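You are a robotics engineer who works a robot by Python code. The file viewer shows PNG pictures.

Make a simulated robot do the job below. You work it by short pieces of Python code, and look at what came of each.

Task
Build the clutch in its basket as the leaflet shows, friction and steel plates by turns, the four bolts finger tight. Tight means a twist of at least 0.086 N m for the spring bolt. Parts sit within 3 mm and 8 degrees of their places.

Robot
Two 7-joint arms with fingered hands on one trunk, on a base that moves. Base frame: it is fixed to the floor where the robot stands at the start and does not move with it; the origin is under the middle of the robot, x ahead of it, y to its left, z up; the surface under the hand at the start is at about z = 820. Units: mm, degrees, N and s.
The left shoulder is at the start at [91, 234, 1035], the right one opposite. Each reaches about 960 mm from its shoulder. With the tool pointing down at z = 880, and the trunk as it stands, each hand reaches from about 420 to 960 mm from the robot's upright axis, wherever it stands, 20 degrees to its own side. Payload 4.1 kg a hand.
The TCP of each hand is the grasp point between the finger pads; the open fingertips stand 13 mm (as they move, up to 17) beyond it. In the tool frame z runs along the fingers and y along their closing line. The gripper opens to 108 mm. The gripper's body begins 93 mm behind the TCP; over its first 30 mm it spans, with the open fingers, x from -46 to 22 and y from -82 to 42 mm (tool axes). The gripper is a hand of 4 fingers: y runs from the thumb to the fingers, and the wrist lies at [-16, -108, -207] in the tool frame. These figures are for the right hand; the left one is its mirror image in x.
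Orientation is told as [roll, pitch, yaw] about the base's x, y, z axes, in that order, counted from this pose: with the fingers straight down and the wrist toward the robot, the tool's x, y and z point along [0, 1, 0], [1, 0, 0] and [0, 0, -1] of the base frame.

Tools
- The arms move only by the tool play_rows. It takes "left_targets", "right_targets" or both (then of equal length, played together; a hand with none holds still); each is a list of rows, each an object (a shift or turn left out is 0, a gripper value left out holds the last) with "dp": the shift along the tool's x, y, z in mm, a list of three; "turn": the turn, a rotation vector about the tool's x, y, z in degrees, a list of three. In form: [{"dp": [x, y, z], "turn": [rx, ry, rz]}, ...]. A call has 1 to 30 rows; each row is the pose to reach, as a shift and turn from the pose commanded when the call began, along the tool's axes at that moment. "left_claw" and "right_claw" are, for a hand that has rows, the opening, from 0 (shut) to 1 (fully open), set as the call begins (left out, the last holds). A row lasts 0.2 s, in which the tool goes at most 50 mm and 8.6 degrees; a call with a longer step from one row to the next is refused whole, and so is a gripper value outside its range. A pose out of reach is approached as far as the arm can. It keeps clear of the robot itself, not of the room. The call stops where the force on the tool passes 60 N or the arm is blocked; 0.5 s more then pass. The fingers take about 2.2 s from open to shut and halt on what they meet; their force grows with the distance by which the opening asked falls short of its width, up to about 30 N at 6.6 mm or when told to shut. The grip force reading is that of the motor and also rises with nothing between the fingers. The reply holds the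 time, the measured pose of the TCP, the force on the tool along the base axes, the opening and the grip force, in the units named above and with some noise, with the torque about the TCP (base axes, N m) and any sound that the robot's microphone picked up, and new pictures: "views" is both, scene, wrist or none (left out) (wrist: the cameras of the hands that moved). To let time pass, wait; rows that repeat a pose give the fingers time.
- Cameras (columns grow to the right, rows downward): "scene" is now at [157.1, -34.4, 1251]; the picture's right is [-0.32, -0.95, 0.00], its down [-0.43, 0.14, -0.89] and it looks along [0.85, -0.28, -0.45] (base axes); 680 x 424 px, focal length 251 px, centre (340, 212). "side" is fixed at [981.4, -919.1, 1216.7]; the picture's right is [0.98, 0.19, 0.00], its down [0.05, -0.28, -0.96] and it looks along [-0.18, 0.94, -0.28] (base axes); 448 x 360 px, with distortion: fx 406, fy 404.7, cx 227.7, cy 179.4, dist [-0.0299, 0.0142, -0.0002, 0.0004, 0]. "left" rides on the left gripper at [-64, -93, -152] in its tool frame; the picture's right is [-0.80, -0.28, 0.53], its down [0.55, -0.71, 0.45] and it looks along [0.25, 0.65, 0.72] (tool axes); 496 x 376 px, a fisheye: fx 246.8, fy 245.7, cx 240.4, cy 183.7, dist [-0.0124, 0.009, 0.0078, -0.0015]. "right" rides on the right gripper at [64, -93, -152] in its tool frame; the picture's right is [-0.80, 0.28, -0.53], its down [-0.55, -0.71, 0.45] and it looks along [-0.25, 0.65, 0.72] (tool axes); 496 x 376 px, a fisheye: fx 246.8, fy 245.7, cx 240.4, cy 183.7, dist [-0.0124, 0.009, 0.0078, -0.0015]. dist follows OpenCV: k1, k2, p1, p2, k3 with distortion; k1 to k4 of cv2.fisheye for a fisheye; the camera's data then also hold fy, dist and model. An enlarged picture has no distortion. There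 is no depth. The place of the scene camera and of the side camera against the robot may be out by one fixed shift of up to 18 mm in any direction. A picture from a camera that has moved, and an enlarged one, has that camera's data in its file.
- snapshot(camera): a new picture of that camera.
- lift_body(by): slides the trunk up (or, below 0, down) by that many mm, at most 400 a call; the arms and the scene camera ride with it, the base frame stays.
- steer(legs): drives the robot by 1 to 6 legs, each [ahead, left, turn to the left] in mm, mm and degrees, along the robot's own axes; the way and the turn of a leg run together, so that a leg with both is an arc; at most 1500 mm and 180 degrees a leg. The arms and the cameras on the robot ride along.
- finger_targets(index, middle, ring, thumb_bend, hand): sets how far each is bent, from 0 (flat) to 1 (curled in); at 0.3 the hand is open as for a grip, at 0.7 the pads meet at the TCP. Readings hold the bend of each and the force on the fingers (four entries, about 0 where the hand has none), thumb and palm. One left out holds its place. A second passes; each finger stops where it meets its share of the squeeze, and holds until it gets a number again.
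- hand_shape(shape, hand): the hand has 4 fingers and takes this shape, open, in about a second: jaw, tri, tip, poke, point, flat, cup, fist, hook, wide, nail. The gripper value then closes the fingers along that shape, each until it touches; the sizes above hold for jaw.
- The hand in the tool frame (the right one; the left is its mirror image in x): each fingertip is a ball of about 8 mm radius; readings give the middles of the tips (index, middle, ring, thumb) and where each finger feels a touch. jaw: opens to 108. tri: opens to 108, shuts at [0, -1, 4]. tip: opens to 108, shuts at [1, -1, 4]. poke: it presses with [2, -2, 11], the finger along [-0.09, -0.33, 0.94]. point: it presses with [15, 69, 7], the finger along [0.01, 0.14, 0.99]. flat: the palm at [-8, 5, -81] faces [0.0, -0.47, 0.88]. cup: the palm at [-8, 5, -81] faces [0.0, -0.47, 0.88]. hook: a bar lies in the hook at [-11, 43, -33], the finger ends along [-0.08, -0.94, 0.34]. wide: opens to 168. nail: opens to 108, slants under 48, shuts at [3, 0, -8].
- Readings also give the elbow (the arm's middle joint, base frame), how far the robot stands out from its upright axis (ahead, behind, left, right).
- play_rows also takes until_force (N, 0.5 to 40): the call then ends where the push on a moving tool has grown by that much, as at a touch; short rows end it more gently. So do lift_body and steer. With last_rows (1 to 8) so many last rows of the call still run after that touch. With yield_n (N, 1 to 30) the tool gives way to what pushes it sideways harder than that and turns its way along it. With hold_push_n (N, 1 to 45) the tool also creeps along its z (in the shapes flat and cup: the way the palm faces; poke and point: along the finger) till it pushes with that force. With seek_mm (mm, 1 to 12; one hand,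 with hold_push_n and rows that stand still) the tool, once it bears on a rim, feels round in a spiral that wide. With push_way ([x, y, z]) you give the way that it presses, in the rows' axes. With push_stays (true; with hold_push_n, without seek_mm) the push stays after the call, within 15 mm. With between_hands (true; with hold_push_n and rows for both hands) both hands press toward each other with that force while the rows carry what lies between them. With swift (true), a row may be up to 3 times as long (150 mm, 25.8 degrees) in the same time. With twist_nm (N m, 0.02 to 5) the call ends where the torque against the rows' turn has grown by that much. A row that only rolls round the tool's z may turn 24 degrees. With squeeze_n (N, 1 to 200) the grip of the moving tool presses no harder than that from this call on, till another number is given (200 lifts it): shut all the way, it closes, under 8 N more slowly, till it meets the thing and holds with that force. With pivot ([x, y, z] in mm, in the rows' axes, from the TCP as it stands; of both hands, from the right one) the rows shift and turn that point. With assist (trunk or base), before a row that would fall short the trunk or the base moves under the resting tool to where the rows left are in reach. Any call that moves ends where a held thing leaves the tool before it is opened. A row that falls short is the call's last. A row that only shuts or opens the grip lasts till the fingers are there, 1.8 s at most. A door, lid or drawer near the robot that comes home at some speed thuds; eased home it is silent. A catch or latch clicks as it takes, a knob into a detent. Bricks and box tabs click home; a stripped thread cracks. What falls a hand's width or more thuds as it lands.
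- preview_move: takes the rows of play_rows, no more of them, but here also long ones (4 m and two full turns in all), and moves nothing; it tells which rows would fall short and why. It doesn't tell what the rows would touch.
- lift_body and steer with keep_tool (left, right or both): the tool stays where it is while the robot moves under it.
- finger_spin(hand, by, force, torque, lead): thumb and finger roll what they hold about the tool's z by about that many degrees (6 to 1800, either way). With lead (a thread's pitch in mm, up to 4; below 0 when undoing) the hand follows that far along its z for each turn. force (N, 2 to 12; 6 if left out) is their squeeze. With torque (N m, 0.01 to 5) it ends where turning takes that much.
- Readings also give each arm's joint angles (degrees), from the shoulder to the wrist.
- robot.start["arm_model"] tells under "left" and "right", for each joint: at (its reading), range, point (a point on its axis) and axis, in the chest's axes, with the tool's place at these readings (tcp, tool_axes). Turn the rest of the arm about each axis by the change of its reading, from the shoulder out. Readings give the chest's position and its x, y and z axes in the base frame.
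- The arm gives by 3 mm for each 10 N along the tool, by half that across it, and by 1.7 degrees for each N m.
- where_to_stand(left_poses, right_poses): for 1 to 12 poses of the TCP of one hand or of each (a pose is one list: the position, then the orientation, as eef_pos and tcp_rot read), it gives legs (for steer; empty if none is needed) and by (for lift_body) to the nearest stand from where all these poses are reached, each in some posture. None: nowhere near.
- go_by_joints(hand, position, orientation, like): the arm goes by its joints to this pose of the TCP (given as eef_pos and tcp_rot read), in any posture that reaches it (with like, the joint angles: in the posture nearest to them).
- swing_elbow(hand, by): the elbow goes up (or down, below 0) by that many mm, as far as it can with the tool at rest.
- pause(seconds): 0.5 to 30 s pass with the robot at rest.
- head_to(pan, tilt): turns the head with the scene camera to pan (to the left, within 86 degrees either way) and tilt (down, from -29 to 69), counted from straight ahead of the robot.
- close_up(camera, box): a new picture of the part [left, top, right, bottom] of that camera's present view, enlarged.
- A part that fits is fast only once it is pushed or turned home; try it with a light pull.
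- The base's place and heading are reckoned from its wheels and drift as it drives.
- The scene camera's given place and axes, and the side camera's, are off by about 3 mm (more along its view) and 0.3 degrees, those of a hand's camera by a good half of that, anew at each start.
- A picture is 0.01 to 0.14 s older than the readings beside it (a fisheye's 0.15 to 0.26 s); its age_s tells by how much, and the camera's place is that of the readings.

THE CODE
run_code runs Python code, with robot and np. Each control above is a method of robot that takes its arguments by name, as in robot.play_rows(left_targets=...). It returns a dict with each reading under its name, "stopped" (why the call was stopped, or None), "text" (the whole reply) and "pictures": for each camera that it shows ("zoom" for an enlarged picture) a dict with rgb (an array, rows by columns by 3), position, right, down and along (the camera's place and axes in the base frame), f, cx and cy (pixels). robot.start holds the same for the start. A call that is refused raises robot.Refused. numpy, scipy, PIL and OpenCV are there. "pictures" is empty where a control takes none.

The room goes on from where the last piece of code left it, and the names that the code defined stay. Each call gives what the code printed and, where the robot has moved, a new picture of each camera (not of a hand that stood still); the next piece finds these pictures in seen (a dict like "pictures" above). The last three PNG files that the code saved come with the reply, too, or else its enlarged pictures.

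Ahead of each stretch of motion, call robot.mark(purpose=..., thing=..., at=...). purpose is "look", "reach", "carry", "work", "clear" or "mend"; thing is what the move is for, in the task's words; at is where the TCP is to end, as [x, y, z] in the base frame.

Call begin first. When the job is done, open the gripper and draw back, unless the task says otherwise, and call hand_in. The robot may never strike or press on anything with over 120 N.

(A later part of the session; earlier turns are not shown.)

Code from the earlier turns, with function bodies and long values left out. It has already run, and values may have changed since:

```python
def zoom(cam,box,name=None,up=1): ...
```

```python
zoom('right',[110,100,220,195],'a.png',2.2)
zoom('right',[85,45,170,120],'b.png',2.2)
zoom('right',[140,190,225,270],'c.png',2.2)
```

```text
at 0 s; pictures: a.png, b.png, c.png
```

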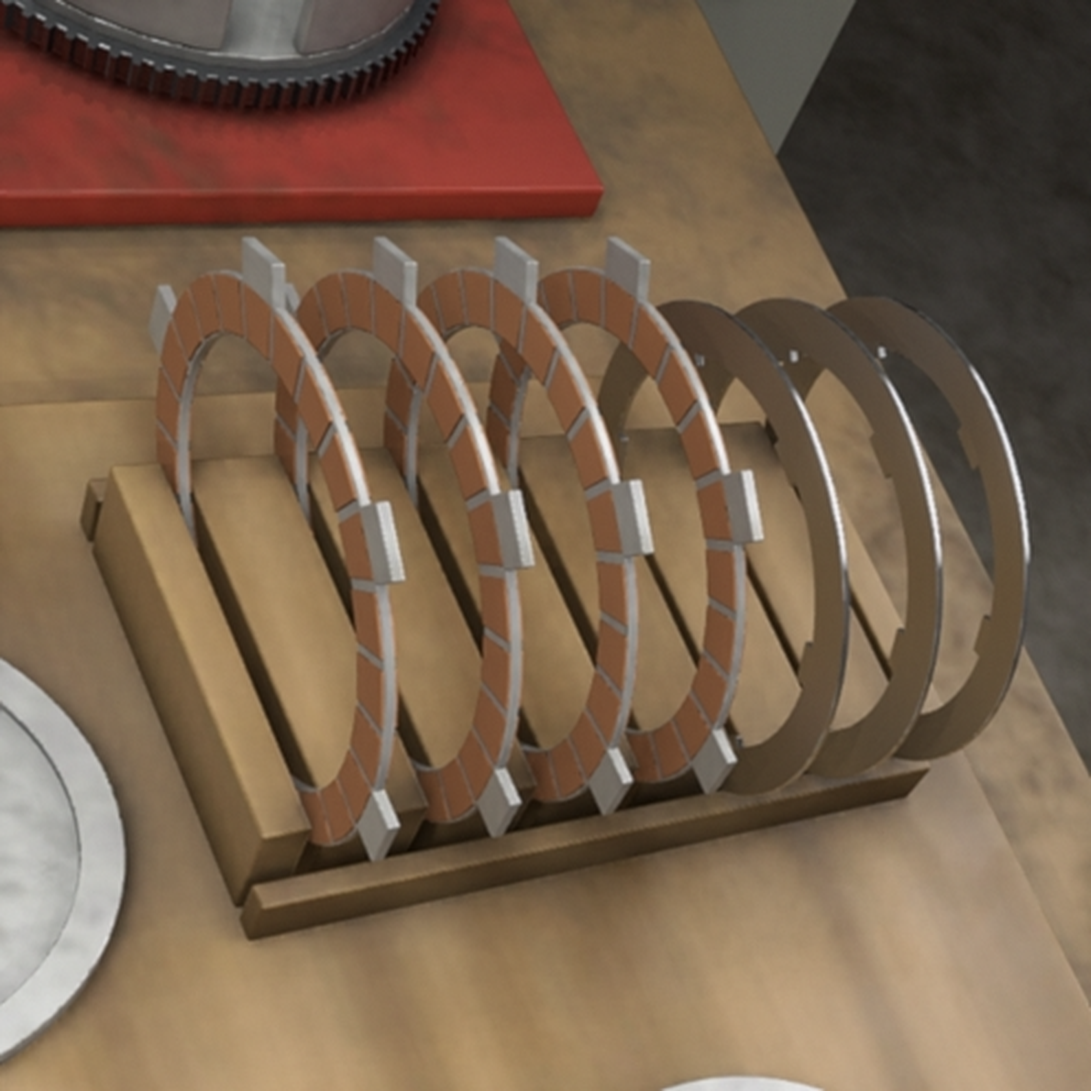

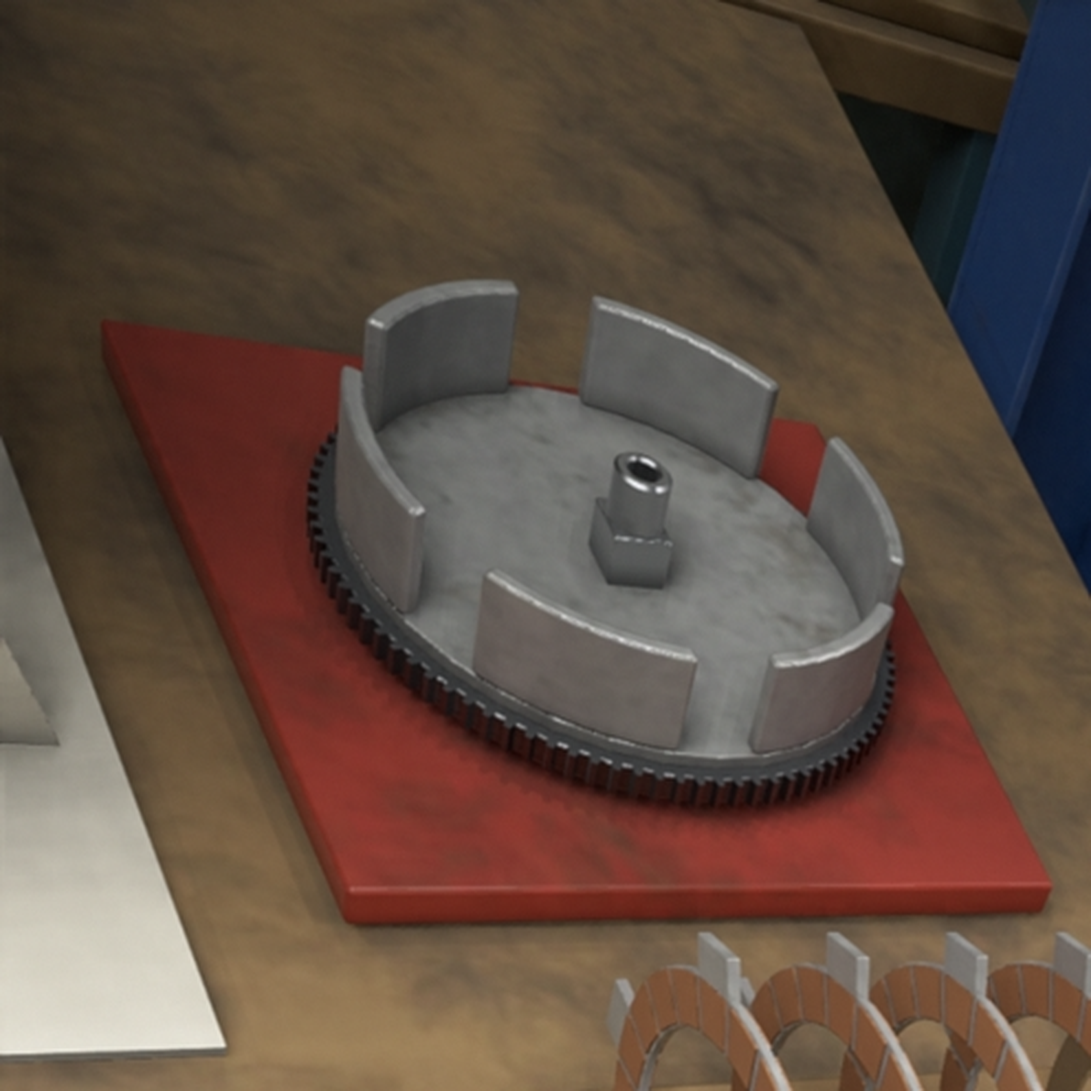

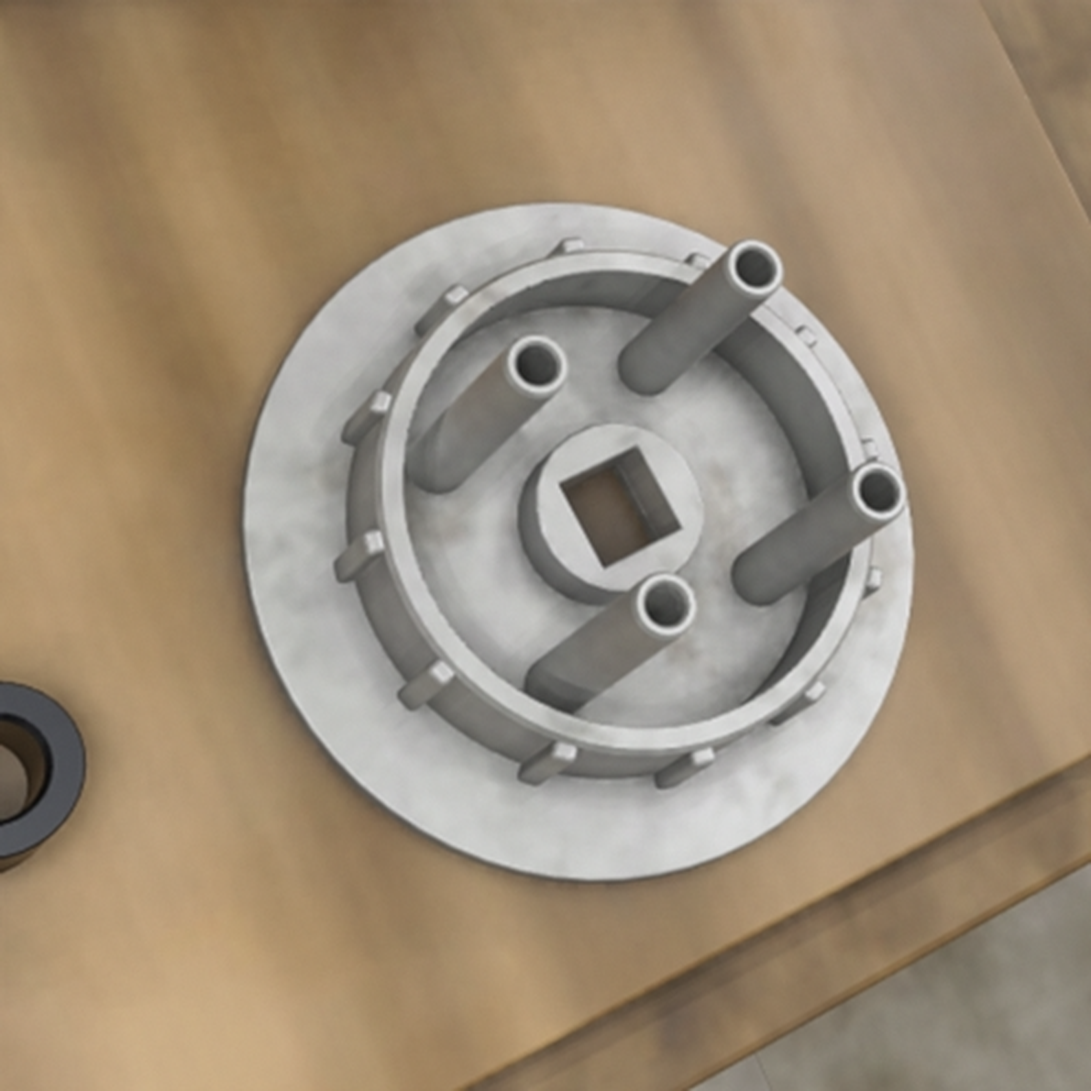

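```python
lib = r'''
import numpy as np, cv2
from PIL import Image, ImageDraw
from scipy.spatial.transform import Rotation as Rot
from scipy.optimize import least_squares
np.set_printoptions(precision=2,suppress=True,linewidth=160)
def camR(p):
    M=np.array([p['right'],p['down'],p['along']],float)
    U,S,Vt=np.linalg.svd(M); return U@Vt
def proj(p,X):
    X=np.atleast_2d(np.array(X,float))
    c=(X-p['position'])@camR(p).T
    fx=p['f']; fy=p.get('fy',fx); m=p.get('model')
    if m=='fisheye':
        r=np.hypot(c[:,0],c[:,1]); th=np.arctan2(r,c[:,2]); k=p['dist']
        td=th*(1+k[0]*th**2+k[1]*th**4+k[2]*th**6+k[3]*th**8)
        x=c[:,0]/np.maximum(r,1e-9)*td; y=c[:,1]/np.maximum(r,1e-9)*td
    else:
        x=c[:,0]/c[:,2]; y=c[:,1]/c[:,2]
        if m=='radial':
            k=p['dist']; r2=x*x+y*y; s=1+k[0]*r2+k[1]*r2*r2+k[4]*r2**3
            x,y=x*s+2*k[2]*x*y+k[3]*(r2+2*x*x), y*s+k[2]*(r2+2*y*y)+2*k[3]*x*y
    return np.stack([fx*x+p['cx'],fy*y+p['cy']],1)
def ray(p,u,v):
    fx=p['f']; fy=p.get('fy',fx); m=p.get('model')
    x=(u-p['cx'])/fx; y=(v-p['cy'])/fy
    if m=='fisheye':
        td=np.hypot(x,y); th=td; k=p['dist']
        for _ in range(30): th=td/(1+k[0]*th**2+k[1]*th**4+k[2]*th**6+k[3]*th**8)
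        d=np.array([x/max(td,1e-9)*np.sin(th),y/max(td,1e-9)*np.sin(th),np.cos(th)])
    elif m=='radial':
        q=cv2.undistortPoints(np.array([[[x,y]]],float),np.eye(3),np.array(p['dist']))[0,0]; d=np.array([q[0],q[1],1])
    else: d=np.array([x,y,1.])
    d=camR(p).T@d
    return np.array(p['position'],float),d/np.linalg.norm(d)
def onz(p,u,v,z):
    o,d=ray(p,u,v); return o+d*(z-o[2])/d[2]
def tri(rays):
    A=np.zeros((3,3)); b=np.zeros(3)
    for o,d in rays:
        P=np.eye(3)-np.outer(d,d); A+=P; b+=P@o
    X=np.linalg.solve(A,b)
    return X,np.array([np.linalg.norm(np.cross(X-o,d)) for o,d in rays])
def scaled(p,up):
    q=dict(p); h,w=p['rgb'].shape[:2]
    q['rgb']=np.array(Image.fromarray(p['rgb']).resize((int(w*up),int(h*up)),Image.LANCZOS))
    s=int(w*up)/w
    q['f']=p['f']*s
    if 'fy' in p: q['fy']=p['fy']*s
    q['cx']=p['cx']*s; q['cy']=p['cy']*s
    return q
def circ(c,r,n=72,a=(1,0,0),b=(0,1,0),t0=0,t1=360):
    t=np.radians(np.linspace(t0,t1,n+1))
    return np.array(c,float)+r*(np.outer(np.cos(t),a)+np.outer(np.sin(t),b))
def draw(p,curves,name,pts=(),col=(255,0,255)):
    im=p['rgb'].copy()
    for c in curves:
        cc=col
        if isinstance(c,tuple): c,cc=c
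        uv=proj(p,c)-0.5
        cv2.polylines(im,[np.round(uv*16).astype(np.int32)],False,cc,1,cv2.LINE_AA,4)
    for X in pts:
        uv=proj(p,X)[0]-0.5
        cv2.drawMarker(im,(int(round(uv[0])),int(round(uv[1]))),(0,255,255),cv2.MARKER_CROSS,9,1)
    if name: Image.fromarray(im).save(name)
    return im
'''
open('lib.py','w').write(lib); exec(lib)
def zoom(cam,box,name=None,up=1):
    r=robot.close_up(camera=cam,box=[float(b) for b in box])
    p=r['pictures']['zoom']
    if up!=1: p=scaled(p,up)
    if name: Image.fromarray(p['rgb']).save(name)
    return p
Z={}
Z['s_rack']=zoom('scene',[275,188,365,258],None,2)
Z['s_hub']=zoom('scene',[330,220,410,300],None,2)
Z['s_bask']=zoom('scene',[218,195,298,250],None,2)
Z['d_rack']=zoom('side',[160,180,270,280],None,2.5)
Z['d_bask']=zoom('side',[245,180,335,250],None,2.5)
Z['d_hub']=zoom('side',[45,190,185,305],None,2.5)
Z['r_rack']=zoom('right',[110,100,220,195],None,2.2)
Z['r_bask']=zoom('right',[85,45,170,120],None,2.2)
Z['r_hub']=zoom('right',[140,190,225,270],None,2.2)
for k in ['s_hub','d_hub','r_hub']: print(k,{a:(b if a!='rgb' else b.shape) for a,b in Z[k].items()})
F={
'postA':[('s_hub',600,170),('d_hub',769,432),('r_hub',537,364)],
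'postB':[('s_hub',627,95),('d_hub',866,485),('r_hub',755,268)],
'postC':[('s_hub',772,115),('d_hub',719,544),('r_hub',878,490)],
'postD':[('s_hub',752,191),('d_hub',625,486),('r_hub',666,603)],
'shaft':[('s_bask',603,247),('d_bask',497,283),('r_bask',643,471)],
'redNR':[('s_bask',751,727),('r_bask',349,889)],
'redFR':[('s_bask',1184,330),('d_bask',553,793),('r_bask',1050,884)],
'sleeve':[('s_hub',590,476),('d_hub',557,483)],
}
for k,v in F.items():
    X,e=tri([ray(Z[a],u,w) for a,u,w in v]); print(k,X,e)
Z['s_near']=zoom('scene',[215,270,325,345],'a.png',2)
Z['s_near2']=zoom('scene',[280,280,390,355],'b.png',2)
Z['r_near']=zoom('right',[0,190,150,330],'c.png',2.2)
```

```text
s_hub {'position': array([ 157.1,  -34.4, 1251. ]), 'right': array([-0.32, -0.95,  0.  ]), 'down': array([-0.43,  0.14, -0.89]), 'along': array([ 0.85, -0.28, -0.45]), 'f': 2657.8, 'cx': 362.0, 'cy': -84.8, 'age_s': 0.033, 'rgb': (848, 1360, 3)}
d_hub {'position': array([ 981.4, -919.1, 1216.7]), 'right': array([0.98, 0.19, 0.  ]), 'down': array([ 0.05, -0.28, -0.96]), 'along': array([-0.18,  0.94, -0.28]), 'f': 3125.0, 'cx': 1433.25, 'cy': -82.25, 'age_s': 0.05, 'rgb': (895, 1120, 3)}
r_hub {'position': array([ 506.2, -234.8, 1253.6]), 'right': array([ 0.28, -0.8 ,  0.53]), 'down': array([-0.71, -0.55, -0.45]), 'along': array([ 0.65, -0.25, -0.72]), 'f': 2797.447177419355, 'cx': 1265.6479838709677, 'cy': -37.833064516129035, 'age_s': 0.23, 'rgb': (1091, 1091, 3)}
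postA [ 695.85 -280.85  884.11] [2.48 2.57 2.37]
postB [ 728.38 -302.65  884.16] [2.23 2.58 2.31]
postC [ 706.47 -335.15  884.11] [2.16 2.21 1.88]
postD [ 674.07 -313.43  884.25] [2.38 2.37 2.04]
shaft [943.51  -0.51 887.21] [2.78 3.61 4.4 ]
redNR [829.92 -16.29 830.91] [1.83 1.83]
redFR [ 961.17 -120.91  838.78] [2.3  3.16 3.52]
sleeve [ 621.59 -246.24  847.73] [1.68 1.68]
at 0 s; pictures: a.png, b.png, c.png
```

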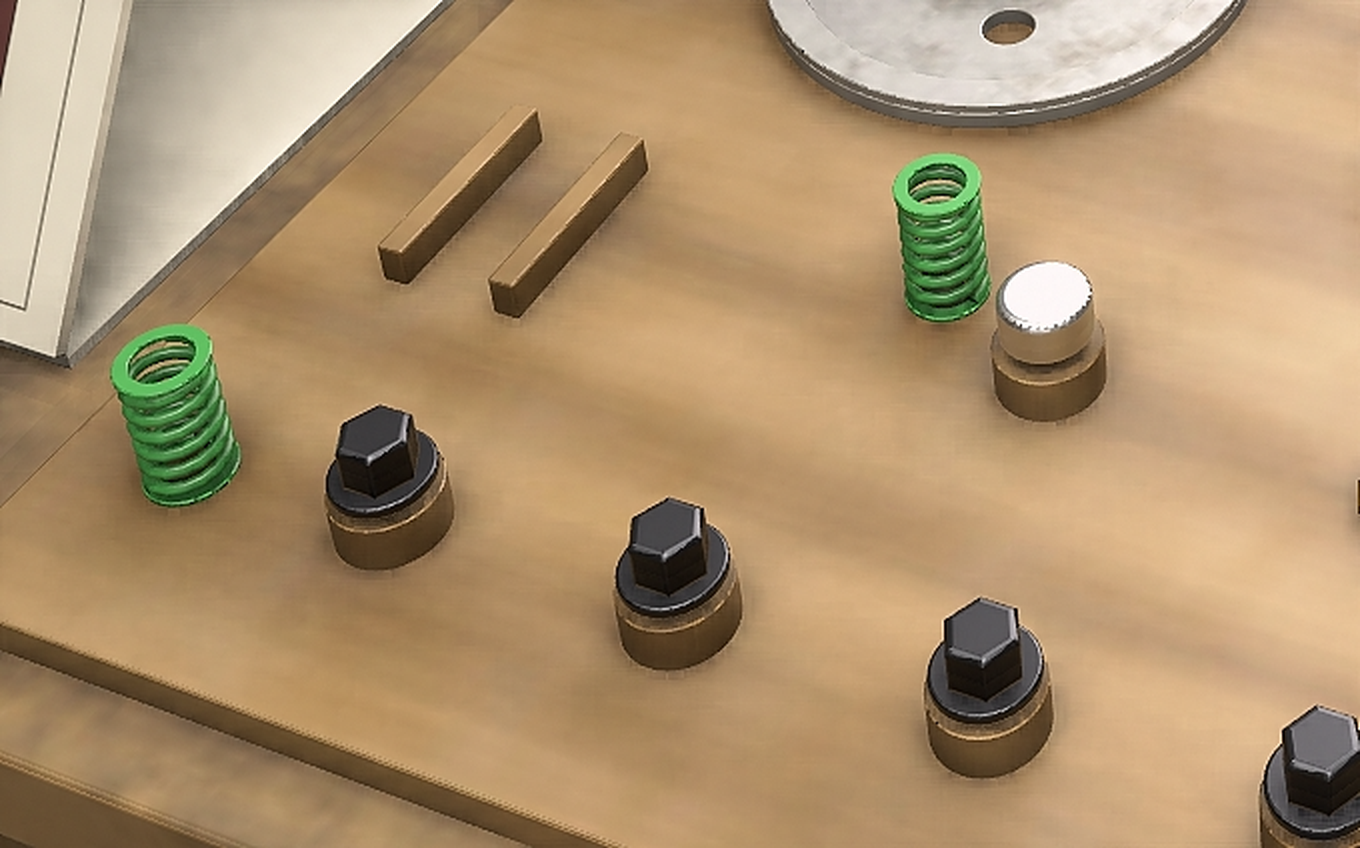

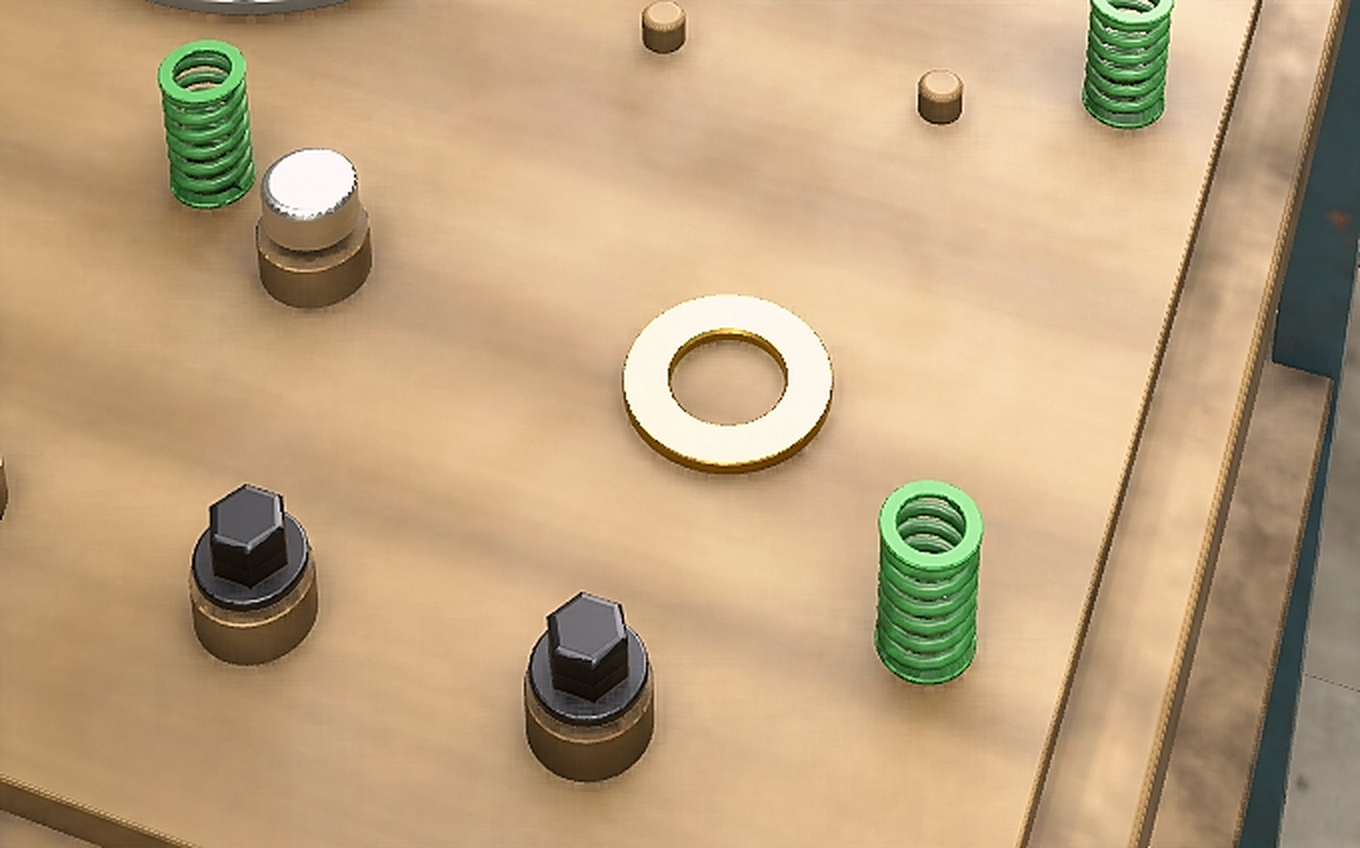

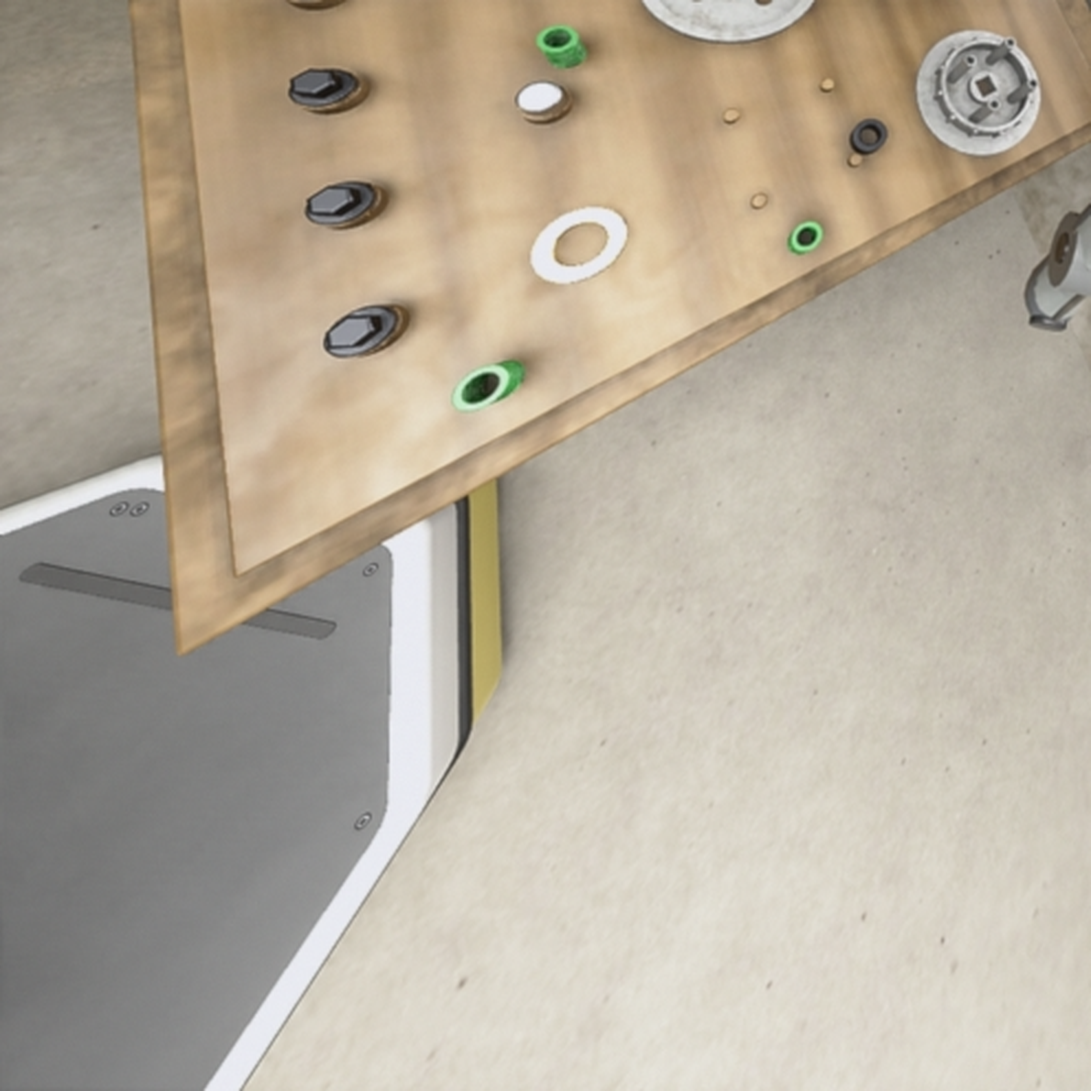

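```python
Z['l_a']=zoom('left',[405,130,496,220],'a.png',2.2)
Z['l_b']=zoom('left',[400,10,496,140],'b.png',2.2)
def ortho(p,z,x0,x1,y0,y1,s=1.0):
    xs=np.arange(x1,x0,-1/s); ys=np.arange(y1,y0,-1/s)
    XX,YY=np.meshgrid(xs,ys,indexing='ij')
    P=np.stack([XX.ravel(),YY.ravel(),np.full(XX.size,z)],1)
    uv=(proj(p,P)-0.5).reshape(len(xs),len(ys),2).astype(np.float32)
    return cv2.remap(p['rgb'],uv[...,0],uv[...,1],cv2.INTER_LINEAR)
S0=robot.start['pictures']
ims=[]
for c in ['scene','right']:
    im=ortho(S0[c],822,100,1400,-600,700,0.6).copy()
    for x in range(100,1401,100):
        cv2.line(im,(0,int((1400-x)*.6)),(im.shape[1],int((1400-x)*.6)),(255,255,0),1); cv2.putText(im,str(x),(2,int((1400-x)*.6)-2),0,0.4,(255,255,255),1)
    for y in range(-600,701,100):
        cv2.line(im,(int((700-y)*.6),0),(int((700-y)*.6),im.shape[0]),(255,255,0),1); cv2.putText(im,str(y),(int((700-y)*.6)+2,12),0,0.4,(255,255,255),1)
    ims.append(im)
Image.fromarray(np.hstack(ims)).save('c.png')
print(robot.start['arm_model'])
```

```text
{'left': {'at': [78.31, 73.81, -32.4, 121.12, 82.97, -102.46, 61.32], 'range': [[-66.0, 170.0], [-23.0, 147.0], [-147.0, 147.0], [2.0, 144.0], [-164.0, 164.0], [-115.0, 115.0], [-172.0, 172.0]], 'point': [[66.0, 165.8, 0.5], [87.3, 234.2, 17.2], [149.1, 329.7, 33.5], [312.4, 536.6, 91.2], [362.4, 460.4, 153.3], [462.0, 299.4, 290.4], [495.4, 299.4, 246.7]], 'axis': [[0.0012, -0.9554, -0.2954], [0.199, -0.2893, 0.9363], [-0.5382, -0.8307, -0.1423], [0.585, -0.2466, -0.7727], [-0.2413, 0.8566, -0.4561], [-0.6969, -0.48, -0.5328], [-0.6073, -0.0001, 0.7945]], 'slides': [False, False, False, False, False, False, False], 'tcp': [571.6, 283.2, 84.2], 'tool_axes': [[-0.0001, 1.0, 0.0], [1.0, 0.0001, 0.0069], [0.0069, 0.0, -1.0]]}, 'right': {'at': [82.08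, 73.63, -33.86, 93.52, -100.64, 99.76, -144.84], 'range': [[-66.0, 170.0], [-23.0, 147.0], [-147.0, 147.0], [2.0, 144.0], [-164.0, 164.0], [-115.0, 115.0], [-172.0, 172.0]], 'point': [[66.0, -165.5, 0.6], [87.5, -233.6, 18.6], [150.3, -327.6, 38.8], [314.9, -530.7, 105.9], [390.0, -495.4, 178.6], [480.7, -314.7, 295.8], [514.1, -314.7, 252.1]], 'axis': [[-0.0012, -0.9553, 0.2956], [-0.1341, -0.2928, -0.9467], [0.5469, -0.8186, 0.1757], [-0.6115, -0.2472, 0.7516], [0.5371, 0.5678, 0.6237], [-0.4581, 0.8173, -0.3495], [0.607, 0.0003, -0.7947]], 'slides': [False, False, False, False, False, False, False], 'tcp': [590.3, -298.4, 89.6], 'tool_axes': [[-0.0005, 1.0, 0.0], [1.0, 0.0005, 0.0065], [0.0065, 0.0, -1.0]]}}
at 0 s; pictures: a.png, b.png, c.png
```

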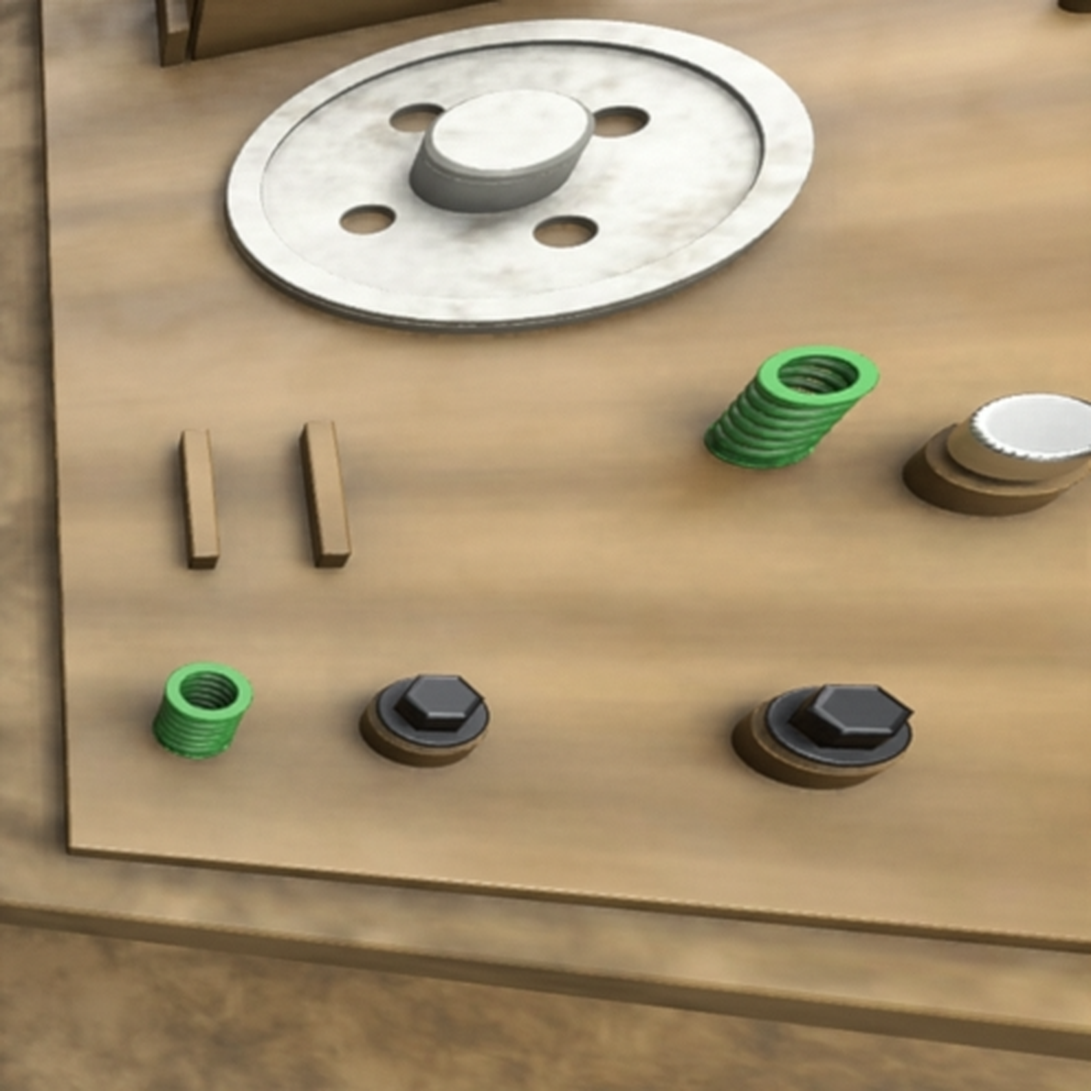

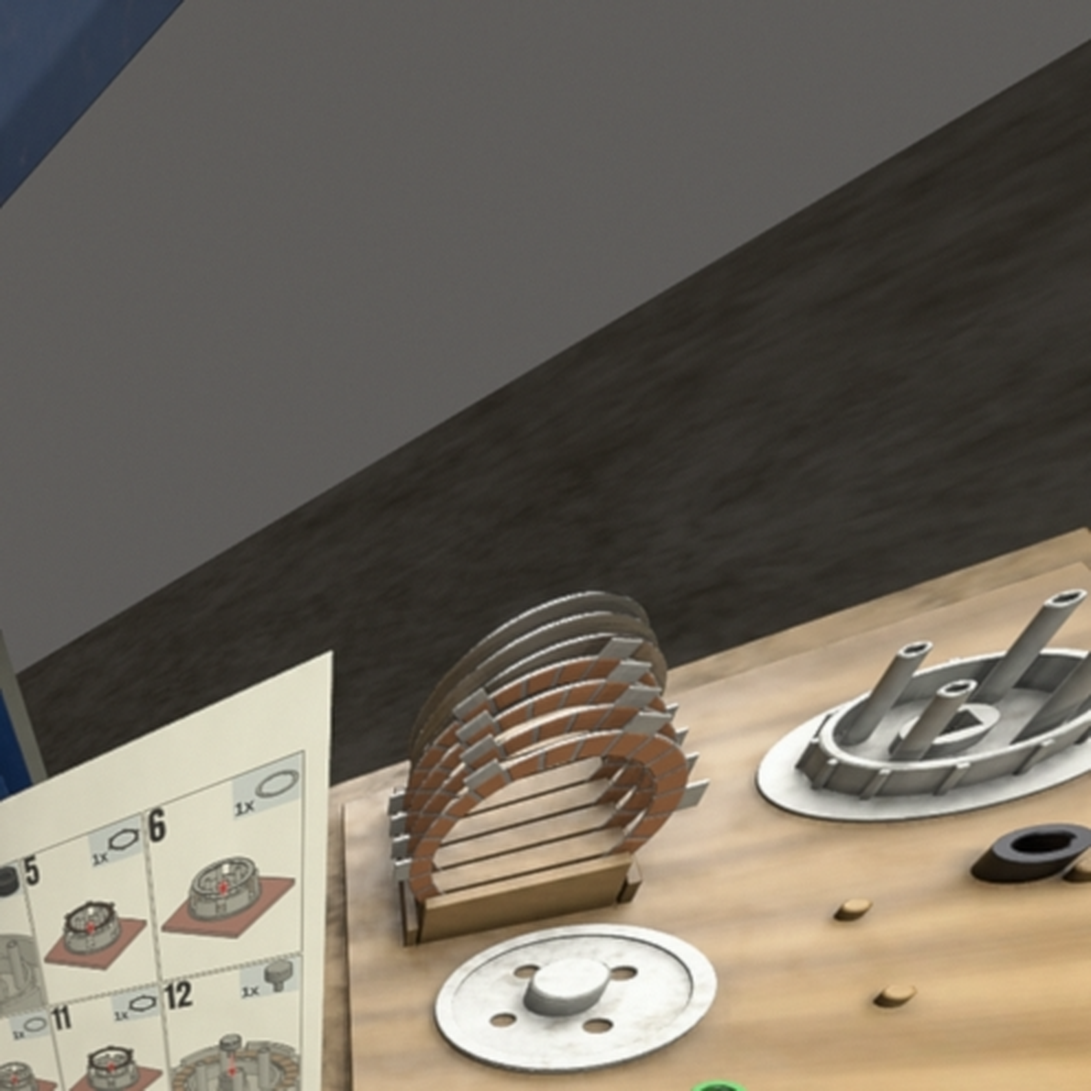

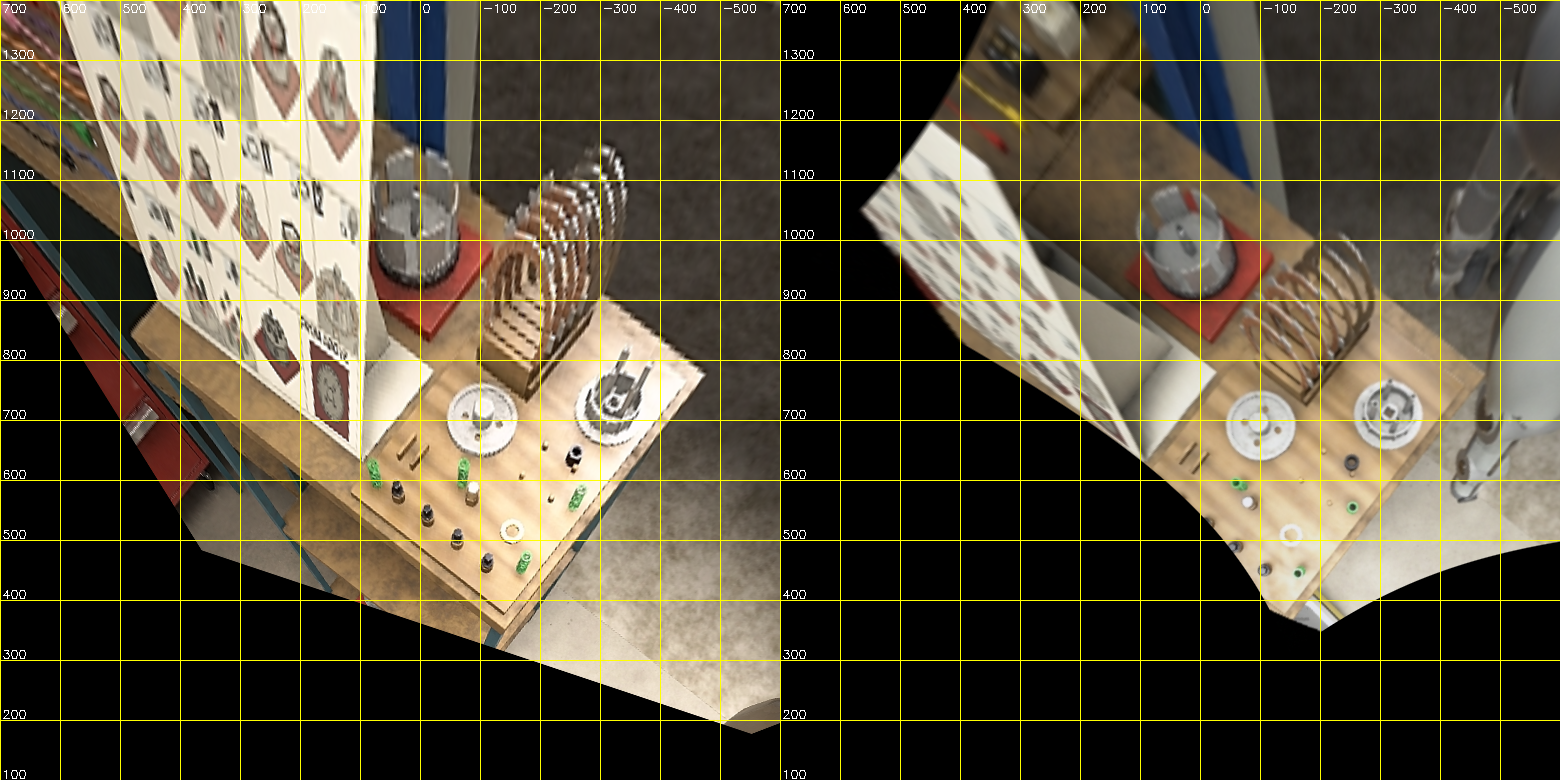

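```python
F={
'postA':[('s_hub',600,170),('d_hub',769,432),('r_hub',537,364),('l_b',957,688)],
'postB':[('s_hub',627,95),('d_hub',866,485),('r_hub',755,268),('l_b',916,649)],
'postC':[('s_hub',772,115),('d_hub',719,544),('r_hub',878,490),('l_b',1067,597)],
'postD':[('s_hub',752,191),('d_hub',625,486),('r_hub',666,603)],
'shaft':[('s_bask',603,247),('d_bask',497,283),('r_bask',643,471)],
'redNR':[('s_bask',751,727),('r_bask',349,889)],
'redFR':[('s_bask',1184,330),('d_bask',553,793),('r_bask',1050,884)],
'sleeve':[('s_hub',590,476),('d_hub',557,483),('r_near',869,135),('l_b',1045,842)],
'sprL':[('s_near',162,360),('d_hub',860,30),('l_a',208,690)],
'sprM':[('s_near',937,182),('d_hub',703,169),('l_a',817,375),('r_near',558,41)],
'sprN':[('s_near2',931,524),('d_hub',121,253),('r_near',481,387)],
'sprF':[('s_hub',733,632),('d_hub',287,406),('r_near',805,237)],
'push':[('s_near',1045,294),('d_hub',597,199),('l_a',1041,426),('r_near',539,98)],
'b1':[('s_near',377,432),('d_hub',758,73),('l_a',446,699)],
'b2':[('s_near',668,528),('d_hub',598,113),('l_a',859,710),('r_near',309,82)],
'b3':[('s_near',981,632),('d_hub',425,156),('r_near',327,203)],
'b4':[('s_near2',587,627),('d_hub',239,203),('r_near',349,333)],
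'washer':[('s_near2',728,378),('d_hub',342,327),('r_near',579,245)],
'peg1':[('s_hub',383,489),('d_hub',703,433),('r_near',827,85),('l_b',857,906)],
'peg2':[('s_hub',294,650),('d_hub',601,363),('r_near',730,116),('l_b',899,993)],
'peg3':[('s_hub',553,716),('d_hub',399,426),('r_near',758,201)],
}
camof={'s':'scene','d':'side','r':'right','l':'left'}
def corr(p,dp,dr):
    q=dict(p); R=Rot.from_rotvec(np.radians(dr)).as_matrix()
    q['position']=np.array(p['position'])+dp
    for k in ['right','down','along']: q[k]=R@np.array(p[k])
    return q
names=list(F); cams='sdrl'
X0=np.array([tri([ray(Z[a],u,w) for a,u,w in F[k]])[0] for k in names])
def unpack(x):
    sh=x[:3]; C={c:(x[3+6*i:6+6*i]+(sh if c in 'sd' else 0),x[6+6*i:9+6*i]) for i,c in enumerate(cams)}
    return C,x[27:].reshape(-1,3)
def res(x):
    C,X=unpack(x); r=[]
    ZZ={k:corr(p,*C[k[0]]) for k,p in Z.items()}
    for k,P in zip(names,X):
        for a,u,w in F[k]: r+=list((proj(ZZ[a],P)[0]-[u,w])/1.0)
    r+=list(x[:3]/10)
    for i,c in enumerate(cams):
        s=(2.5,0.25) if c in 'sd' else (1.3,0.15)
        r+=list(x[3+6*i:6+6*i]/s[0])+list(x[6+6*i:9+6*i]/s[1])
    return np.array(r)
sol=least_squares(res,np.r_[np.zeros(27),X0.ravel()],loss='soft_l1')
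C0,X=unpack(sol.x); print(C0, np.sqrt(np.mean(sol.fun**2)))
P0=dict(zip(names,X))
ZC={k:corr(p,*C0[k[0]]) for k,p in Z.items()}
for k in names: print(k,P0[k],[np.round(proj(ZC[a],P0[k])[0]-[u,w],1).tolist() for a,u,w in F[k]])
```

```text
{'s': (array([ 5.65, -2.94, -5.07]), array([ 0.01, -0.1 , -0.02])), 'd': (array([ 6.22, -5.56, -5.18]), array([-0.06,  0.02,  0.11])), 'r': (array([ 1.21,  1.28, -0.14]), array([ 0.01, -0.07, -0.03])), 'l': (array([-1.46, -1.12,  0.22]), array([-0.02,  0.11, -0.07]))} 0.6467156078566952
postA [ 700.48 -282.7   878.43] [[-0.1, -0.6], [0.4, 0.4], [-0.3, 0.1], [0.5, 0.1]]
postB [ 733.26 -304.73  878.46] [[0.2, -0.1], [-0.4, 0.5], [-0.3, -0.5], [0.1, -0.4]]
postC [ 711.35 -337.51  878.37] [[0.0, -0.2], [0.6, -0.5], [0.2, 0.6], [-0.0, 0.9]]
postD [ 678.6  -315.53  878.46] [[-0.2, -0.2], [0.1, 0.0], [0.0, 0.2]]
shaft [948.27  -1.35 882.95] [[0.9, -0.1], [0.1, 0.4], [-0.7, -0.8]]
redNR [828.17 -18.33 833.74] [[-0.4, -0.3], [0.1, 0.7]]
redFR [ 966.63 -122.08  833.91] [[-0.2, 0.6], [0.2, -0.6], [0.4, 0.6]]
sleeve [ 626.8  -250.63  842.42] [[1.3, 0.5], [-0.1, -1.4], [1.1, -0.2], [-1.0, 0.2]]
sprL [589.06  66.04 857.78] [[0.1, -0.5], [0.4, 0.1], [0.1, 1.6]]
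sprM [589.9  -72.11 857.72] [[0.3, -0.1], [-0.5, 0.5], [-0.2, -0.1], [-1.5, -2.2]]
sprN [ 450.7  -166.81  857.2 ] [[0.0, -0.5], [0.7, 1.1], [-0.8, 2.4]]
sprF [ 552.39 -250.93  857.13] [[-0.9, -0.1], [-0.9, 0.2], [1.0, 0.1]]
push [561.45 -87.1  851.08] [[-0.1, -0.2], [0.9, 1.5], [0.6, 0.2], [-0.6, -1.3]]
b1 [564.75  30.43 852.59] [[0.0, 0.7], [-1.1, -0.4], [-0.4, -2.2]]
b2 [527.96 -16.34 852.2 ] [[-0.3, -0.0], [-0.3, -0.4], [0.0, 0.2], [1.1, 0.4]]
b3 [490.67 -63.15 851.95] [[0.3, 0.4], [0.1, -0.8], [0.2, -1.3]]
b4 [ 454.06 -110.42  851.82] [[0.5, 0.5], [1.3, -1.6], [0.2, -0.2]]
washer [ 509.3  -151.82  832.37] [[-0.5, -0.2], [-0.8, 0.3], [0.2, 0.1]]
peg1 [ 646.12 -204.61  835.77] [[-0.4, -0.3], [-0.7, 0.6], [-0.3, -0.7], [-0.0, -0.2]]
peg2 [ 599.2  -167.63  835.82] [[-0.4, 0.4], [-0.2, 0.1], [0.4, -0.9], [0.2, -0.8]]
peg3 [ 562.4  -214.76  835.33] [[0.1, 0.5], [0.0, -0.4], [1.2, -0.4]]
at 0 s; pictures: none, as the robot has not moved
```

```python
def T(*obs):
    X,e=tri([ray(ZC[a],u,w) for a,u,w in obs]); return X,e
B0=P0['shaft'].copy()
def pol(X,c): d=X-c; return np.array([np.hypot(d[0],d[1]),np.degrees(np.arctan2(d[1],d[0])),X[2]])
# wall top corners
for nm,obs in {'w1':[('s_bask',824,313),('d_bask',327,377),('r_bask',694,660)],
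 'w2':[('s_bask',620,376),('d_bask',258,347),('r_bask',489,574)],
 'w3':[('s_bask',524,386),('d_bask',181,273),('r_bask',421,511)]}.items():
    print(nm,T(*obs), T(obs[0],obs[2]))
for a,u,w in [('s_bask',824,313),('s_bask',620,376),('s_bask',524,386),('s_bask',338,353),('s_bask',866,270),('s_bask',880,185),('s_bask',839,155),('s_bask',671,132),('s_bask',585,141),('s_bask',396,192),('s_bask',343,232),('s_bask',300,317)]:
    print([pol(onz(ZC[a],u,w,z),B0) for z in (880,884)])
H0=np.mean([P0['post'+k] for k in 'ABCD'],0); print(H0,[pol(P0['post'+k],H0) for k in 'ABCD'])
print('sq',[pol(onz(ZC['r_hub'],u,w,843),H0) for u,w in [(559,484),(637,445),(683,527),(605,568)]])
print(T(('r_hub',559,484),('s_hub',651,273)),T(('r_hub',637,445),('s_hub',654,243)),T(('r_hub',683,527),('s_hub',712,249)),T(('r_hub',605,568),('s_hub',706,278)))
```

```text
w1 (array([916.92, -41.  , 874.94]), array([2.55, 2.73, 3.67])) (array([905.6 , -43.37, 881.22]), array([0., 0.]))
w2 (array([902.5 ,  -0.18, 870.38]), array([4.67, 3.87, 3.96])) (array([889.64,  -3.14, 881.18]), array([0.41, 0.41]))
w3 (array([888.82,  13.67, 880.6 ]), array([2.44, 5.61, 3.42])) (array([893.41,  15.53, 880.67]), array([0.21, 0.21]))
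[array([  58.15, -133.71,  880.  ]), array([  64.01, -139.03,  884.  ])]
[array([  55.57, -178.56,  880.  ]), array([  63.56, -178.4 ,  884.  ])]
[array([ 56.46, 162.66, 880.  ]), array([ 63.99, 165.29, 884.  ])]
[array([ 59.05, 117.45, 880.  ]), array([ 62.5 , 124.62, 884.  ])]
[array([  56.57, -113.57,  880.  ]), array([  60.25, -120.93,  884.  ])]
[array([ 61.28, -71.64, 880.  ]), array([ 58.86, -79.72, 884.  ])]
[array([ 63.58, -52.97, 880.  ]), array([ 58.47, -59.94, 884.  ])]
[array([ 64.98, -13.83, 880.  ]), array([ 56.08, -16.32, 884.  ])]
[array([ 64.24,   2.74, 880.  ]), array([ 54.94,   2.76, 884.  ])]
[array([ 65.38,  41.07, 880.  ]), array([ 58.18,  46.34, 884.  ])]
[array([ 62.03,  59.27, 880.  ]), array([ 57.08,  66.49, 884.  ])]
[array([ 60.88,  97.42, 880.  ]), array([ 61.53, 105.43, 884.  ])]
[ 705.92 -310.12  878.43] [array([ 27.96, 101.23, 878.43]), array([ 27.87,  11.14, 878.46]), array([ 27.92, -78.79, 878.37]), array([  27.85, -168.79,  878.46])]
sq [array([ 10.95, 105.3 , 843.  ]), array([  9.87,  14.56, 843.  ]), array([ 10.28, -82.34, 843.  ]), array([  11.29, -169.8 ,  843.  ])]
(array([ 704.18, -300.39,  840.1 ]), array([0.43, 0.43])) (array([ 717.31, -307.97,  839.69]), array([0.31, 0.31])) (array([ 708.38, -320.8 ,  840.73]), array([0.02, 0.02])) (array([ 695.37, -312.61,  841.49]), array([0.24, 0.24]))
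at 0 s; pictures: none, as the robot has not moved
```

```python
def cs(a): a=np.radians(a); return np.array([np.cos(a),np.sin(a),0.])
EZ=np.array([0,0,1.])
def basket(c,zf,zt,ri,ro,ph,sw):
    L=[]
    for k in range(6):
        a0=ph+60*k; 
        for r in (ri,ro):
            h=np.degrees(np.arcsin(sw/2/r))
            top=circ([c[0],c[1],zt],r,16,t0=a0+h,t1=a0+60-h); bot=top.copy(); bot[:,2]=zf
            L.append(np.vstack([top,bot[::-1],top[:1]]))
    return L
def square(c,z,s,ph):
    return np.array([[c[0],c[1],z]+s/2**.5*cs(ph+45+90*k) for k in range(5)])
L=basket(B0,852,882,58.5,62.5,-6.85,18)+[circ(B0,7),square(B0,868,14,-36.85),square(B0,852,14,-36.85)]
draw(ZC['s_bask'],L,'a.png');draw(ZC['d_bask'],L,'b.png');draw(ZC['r_bask'],L,'c.png');
```

```text
at 0 s; pictures: a.png, b.png, c.png
```

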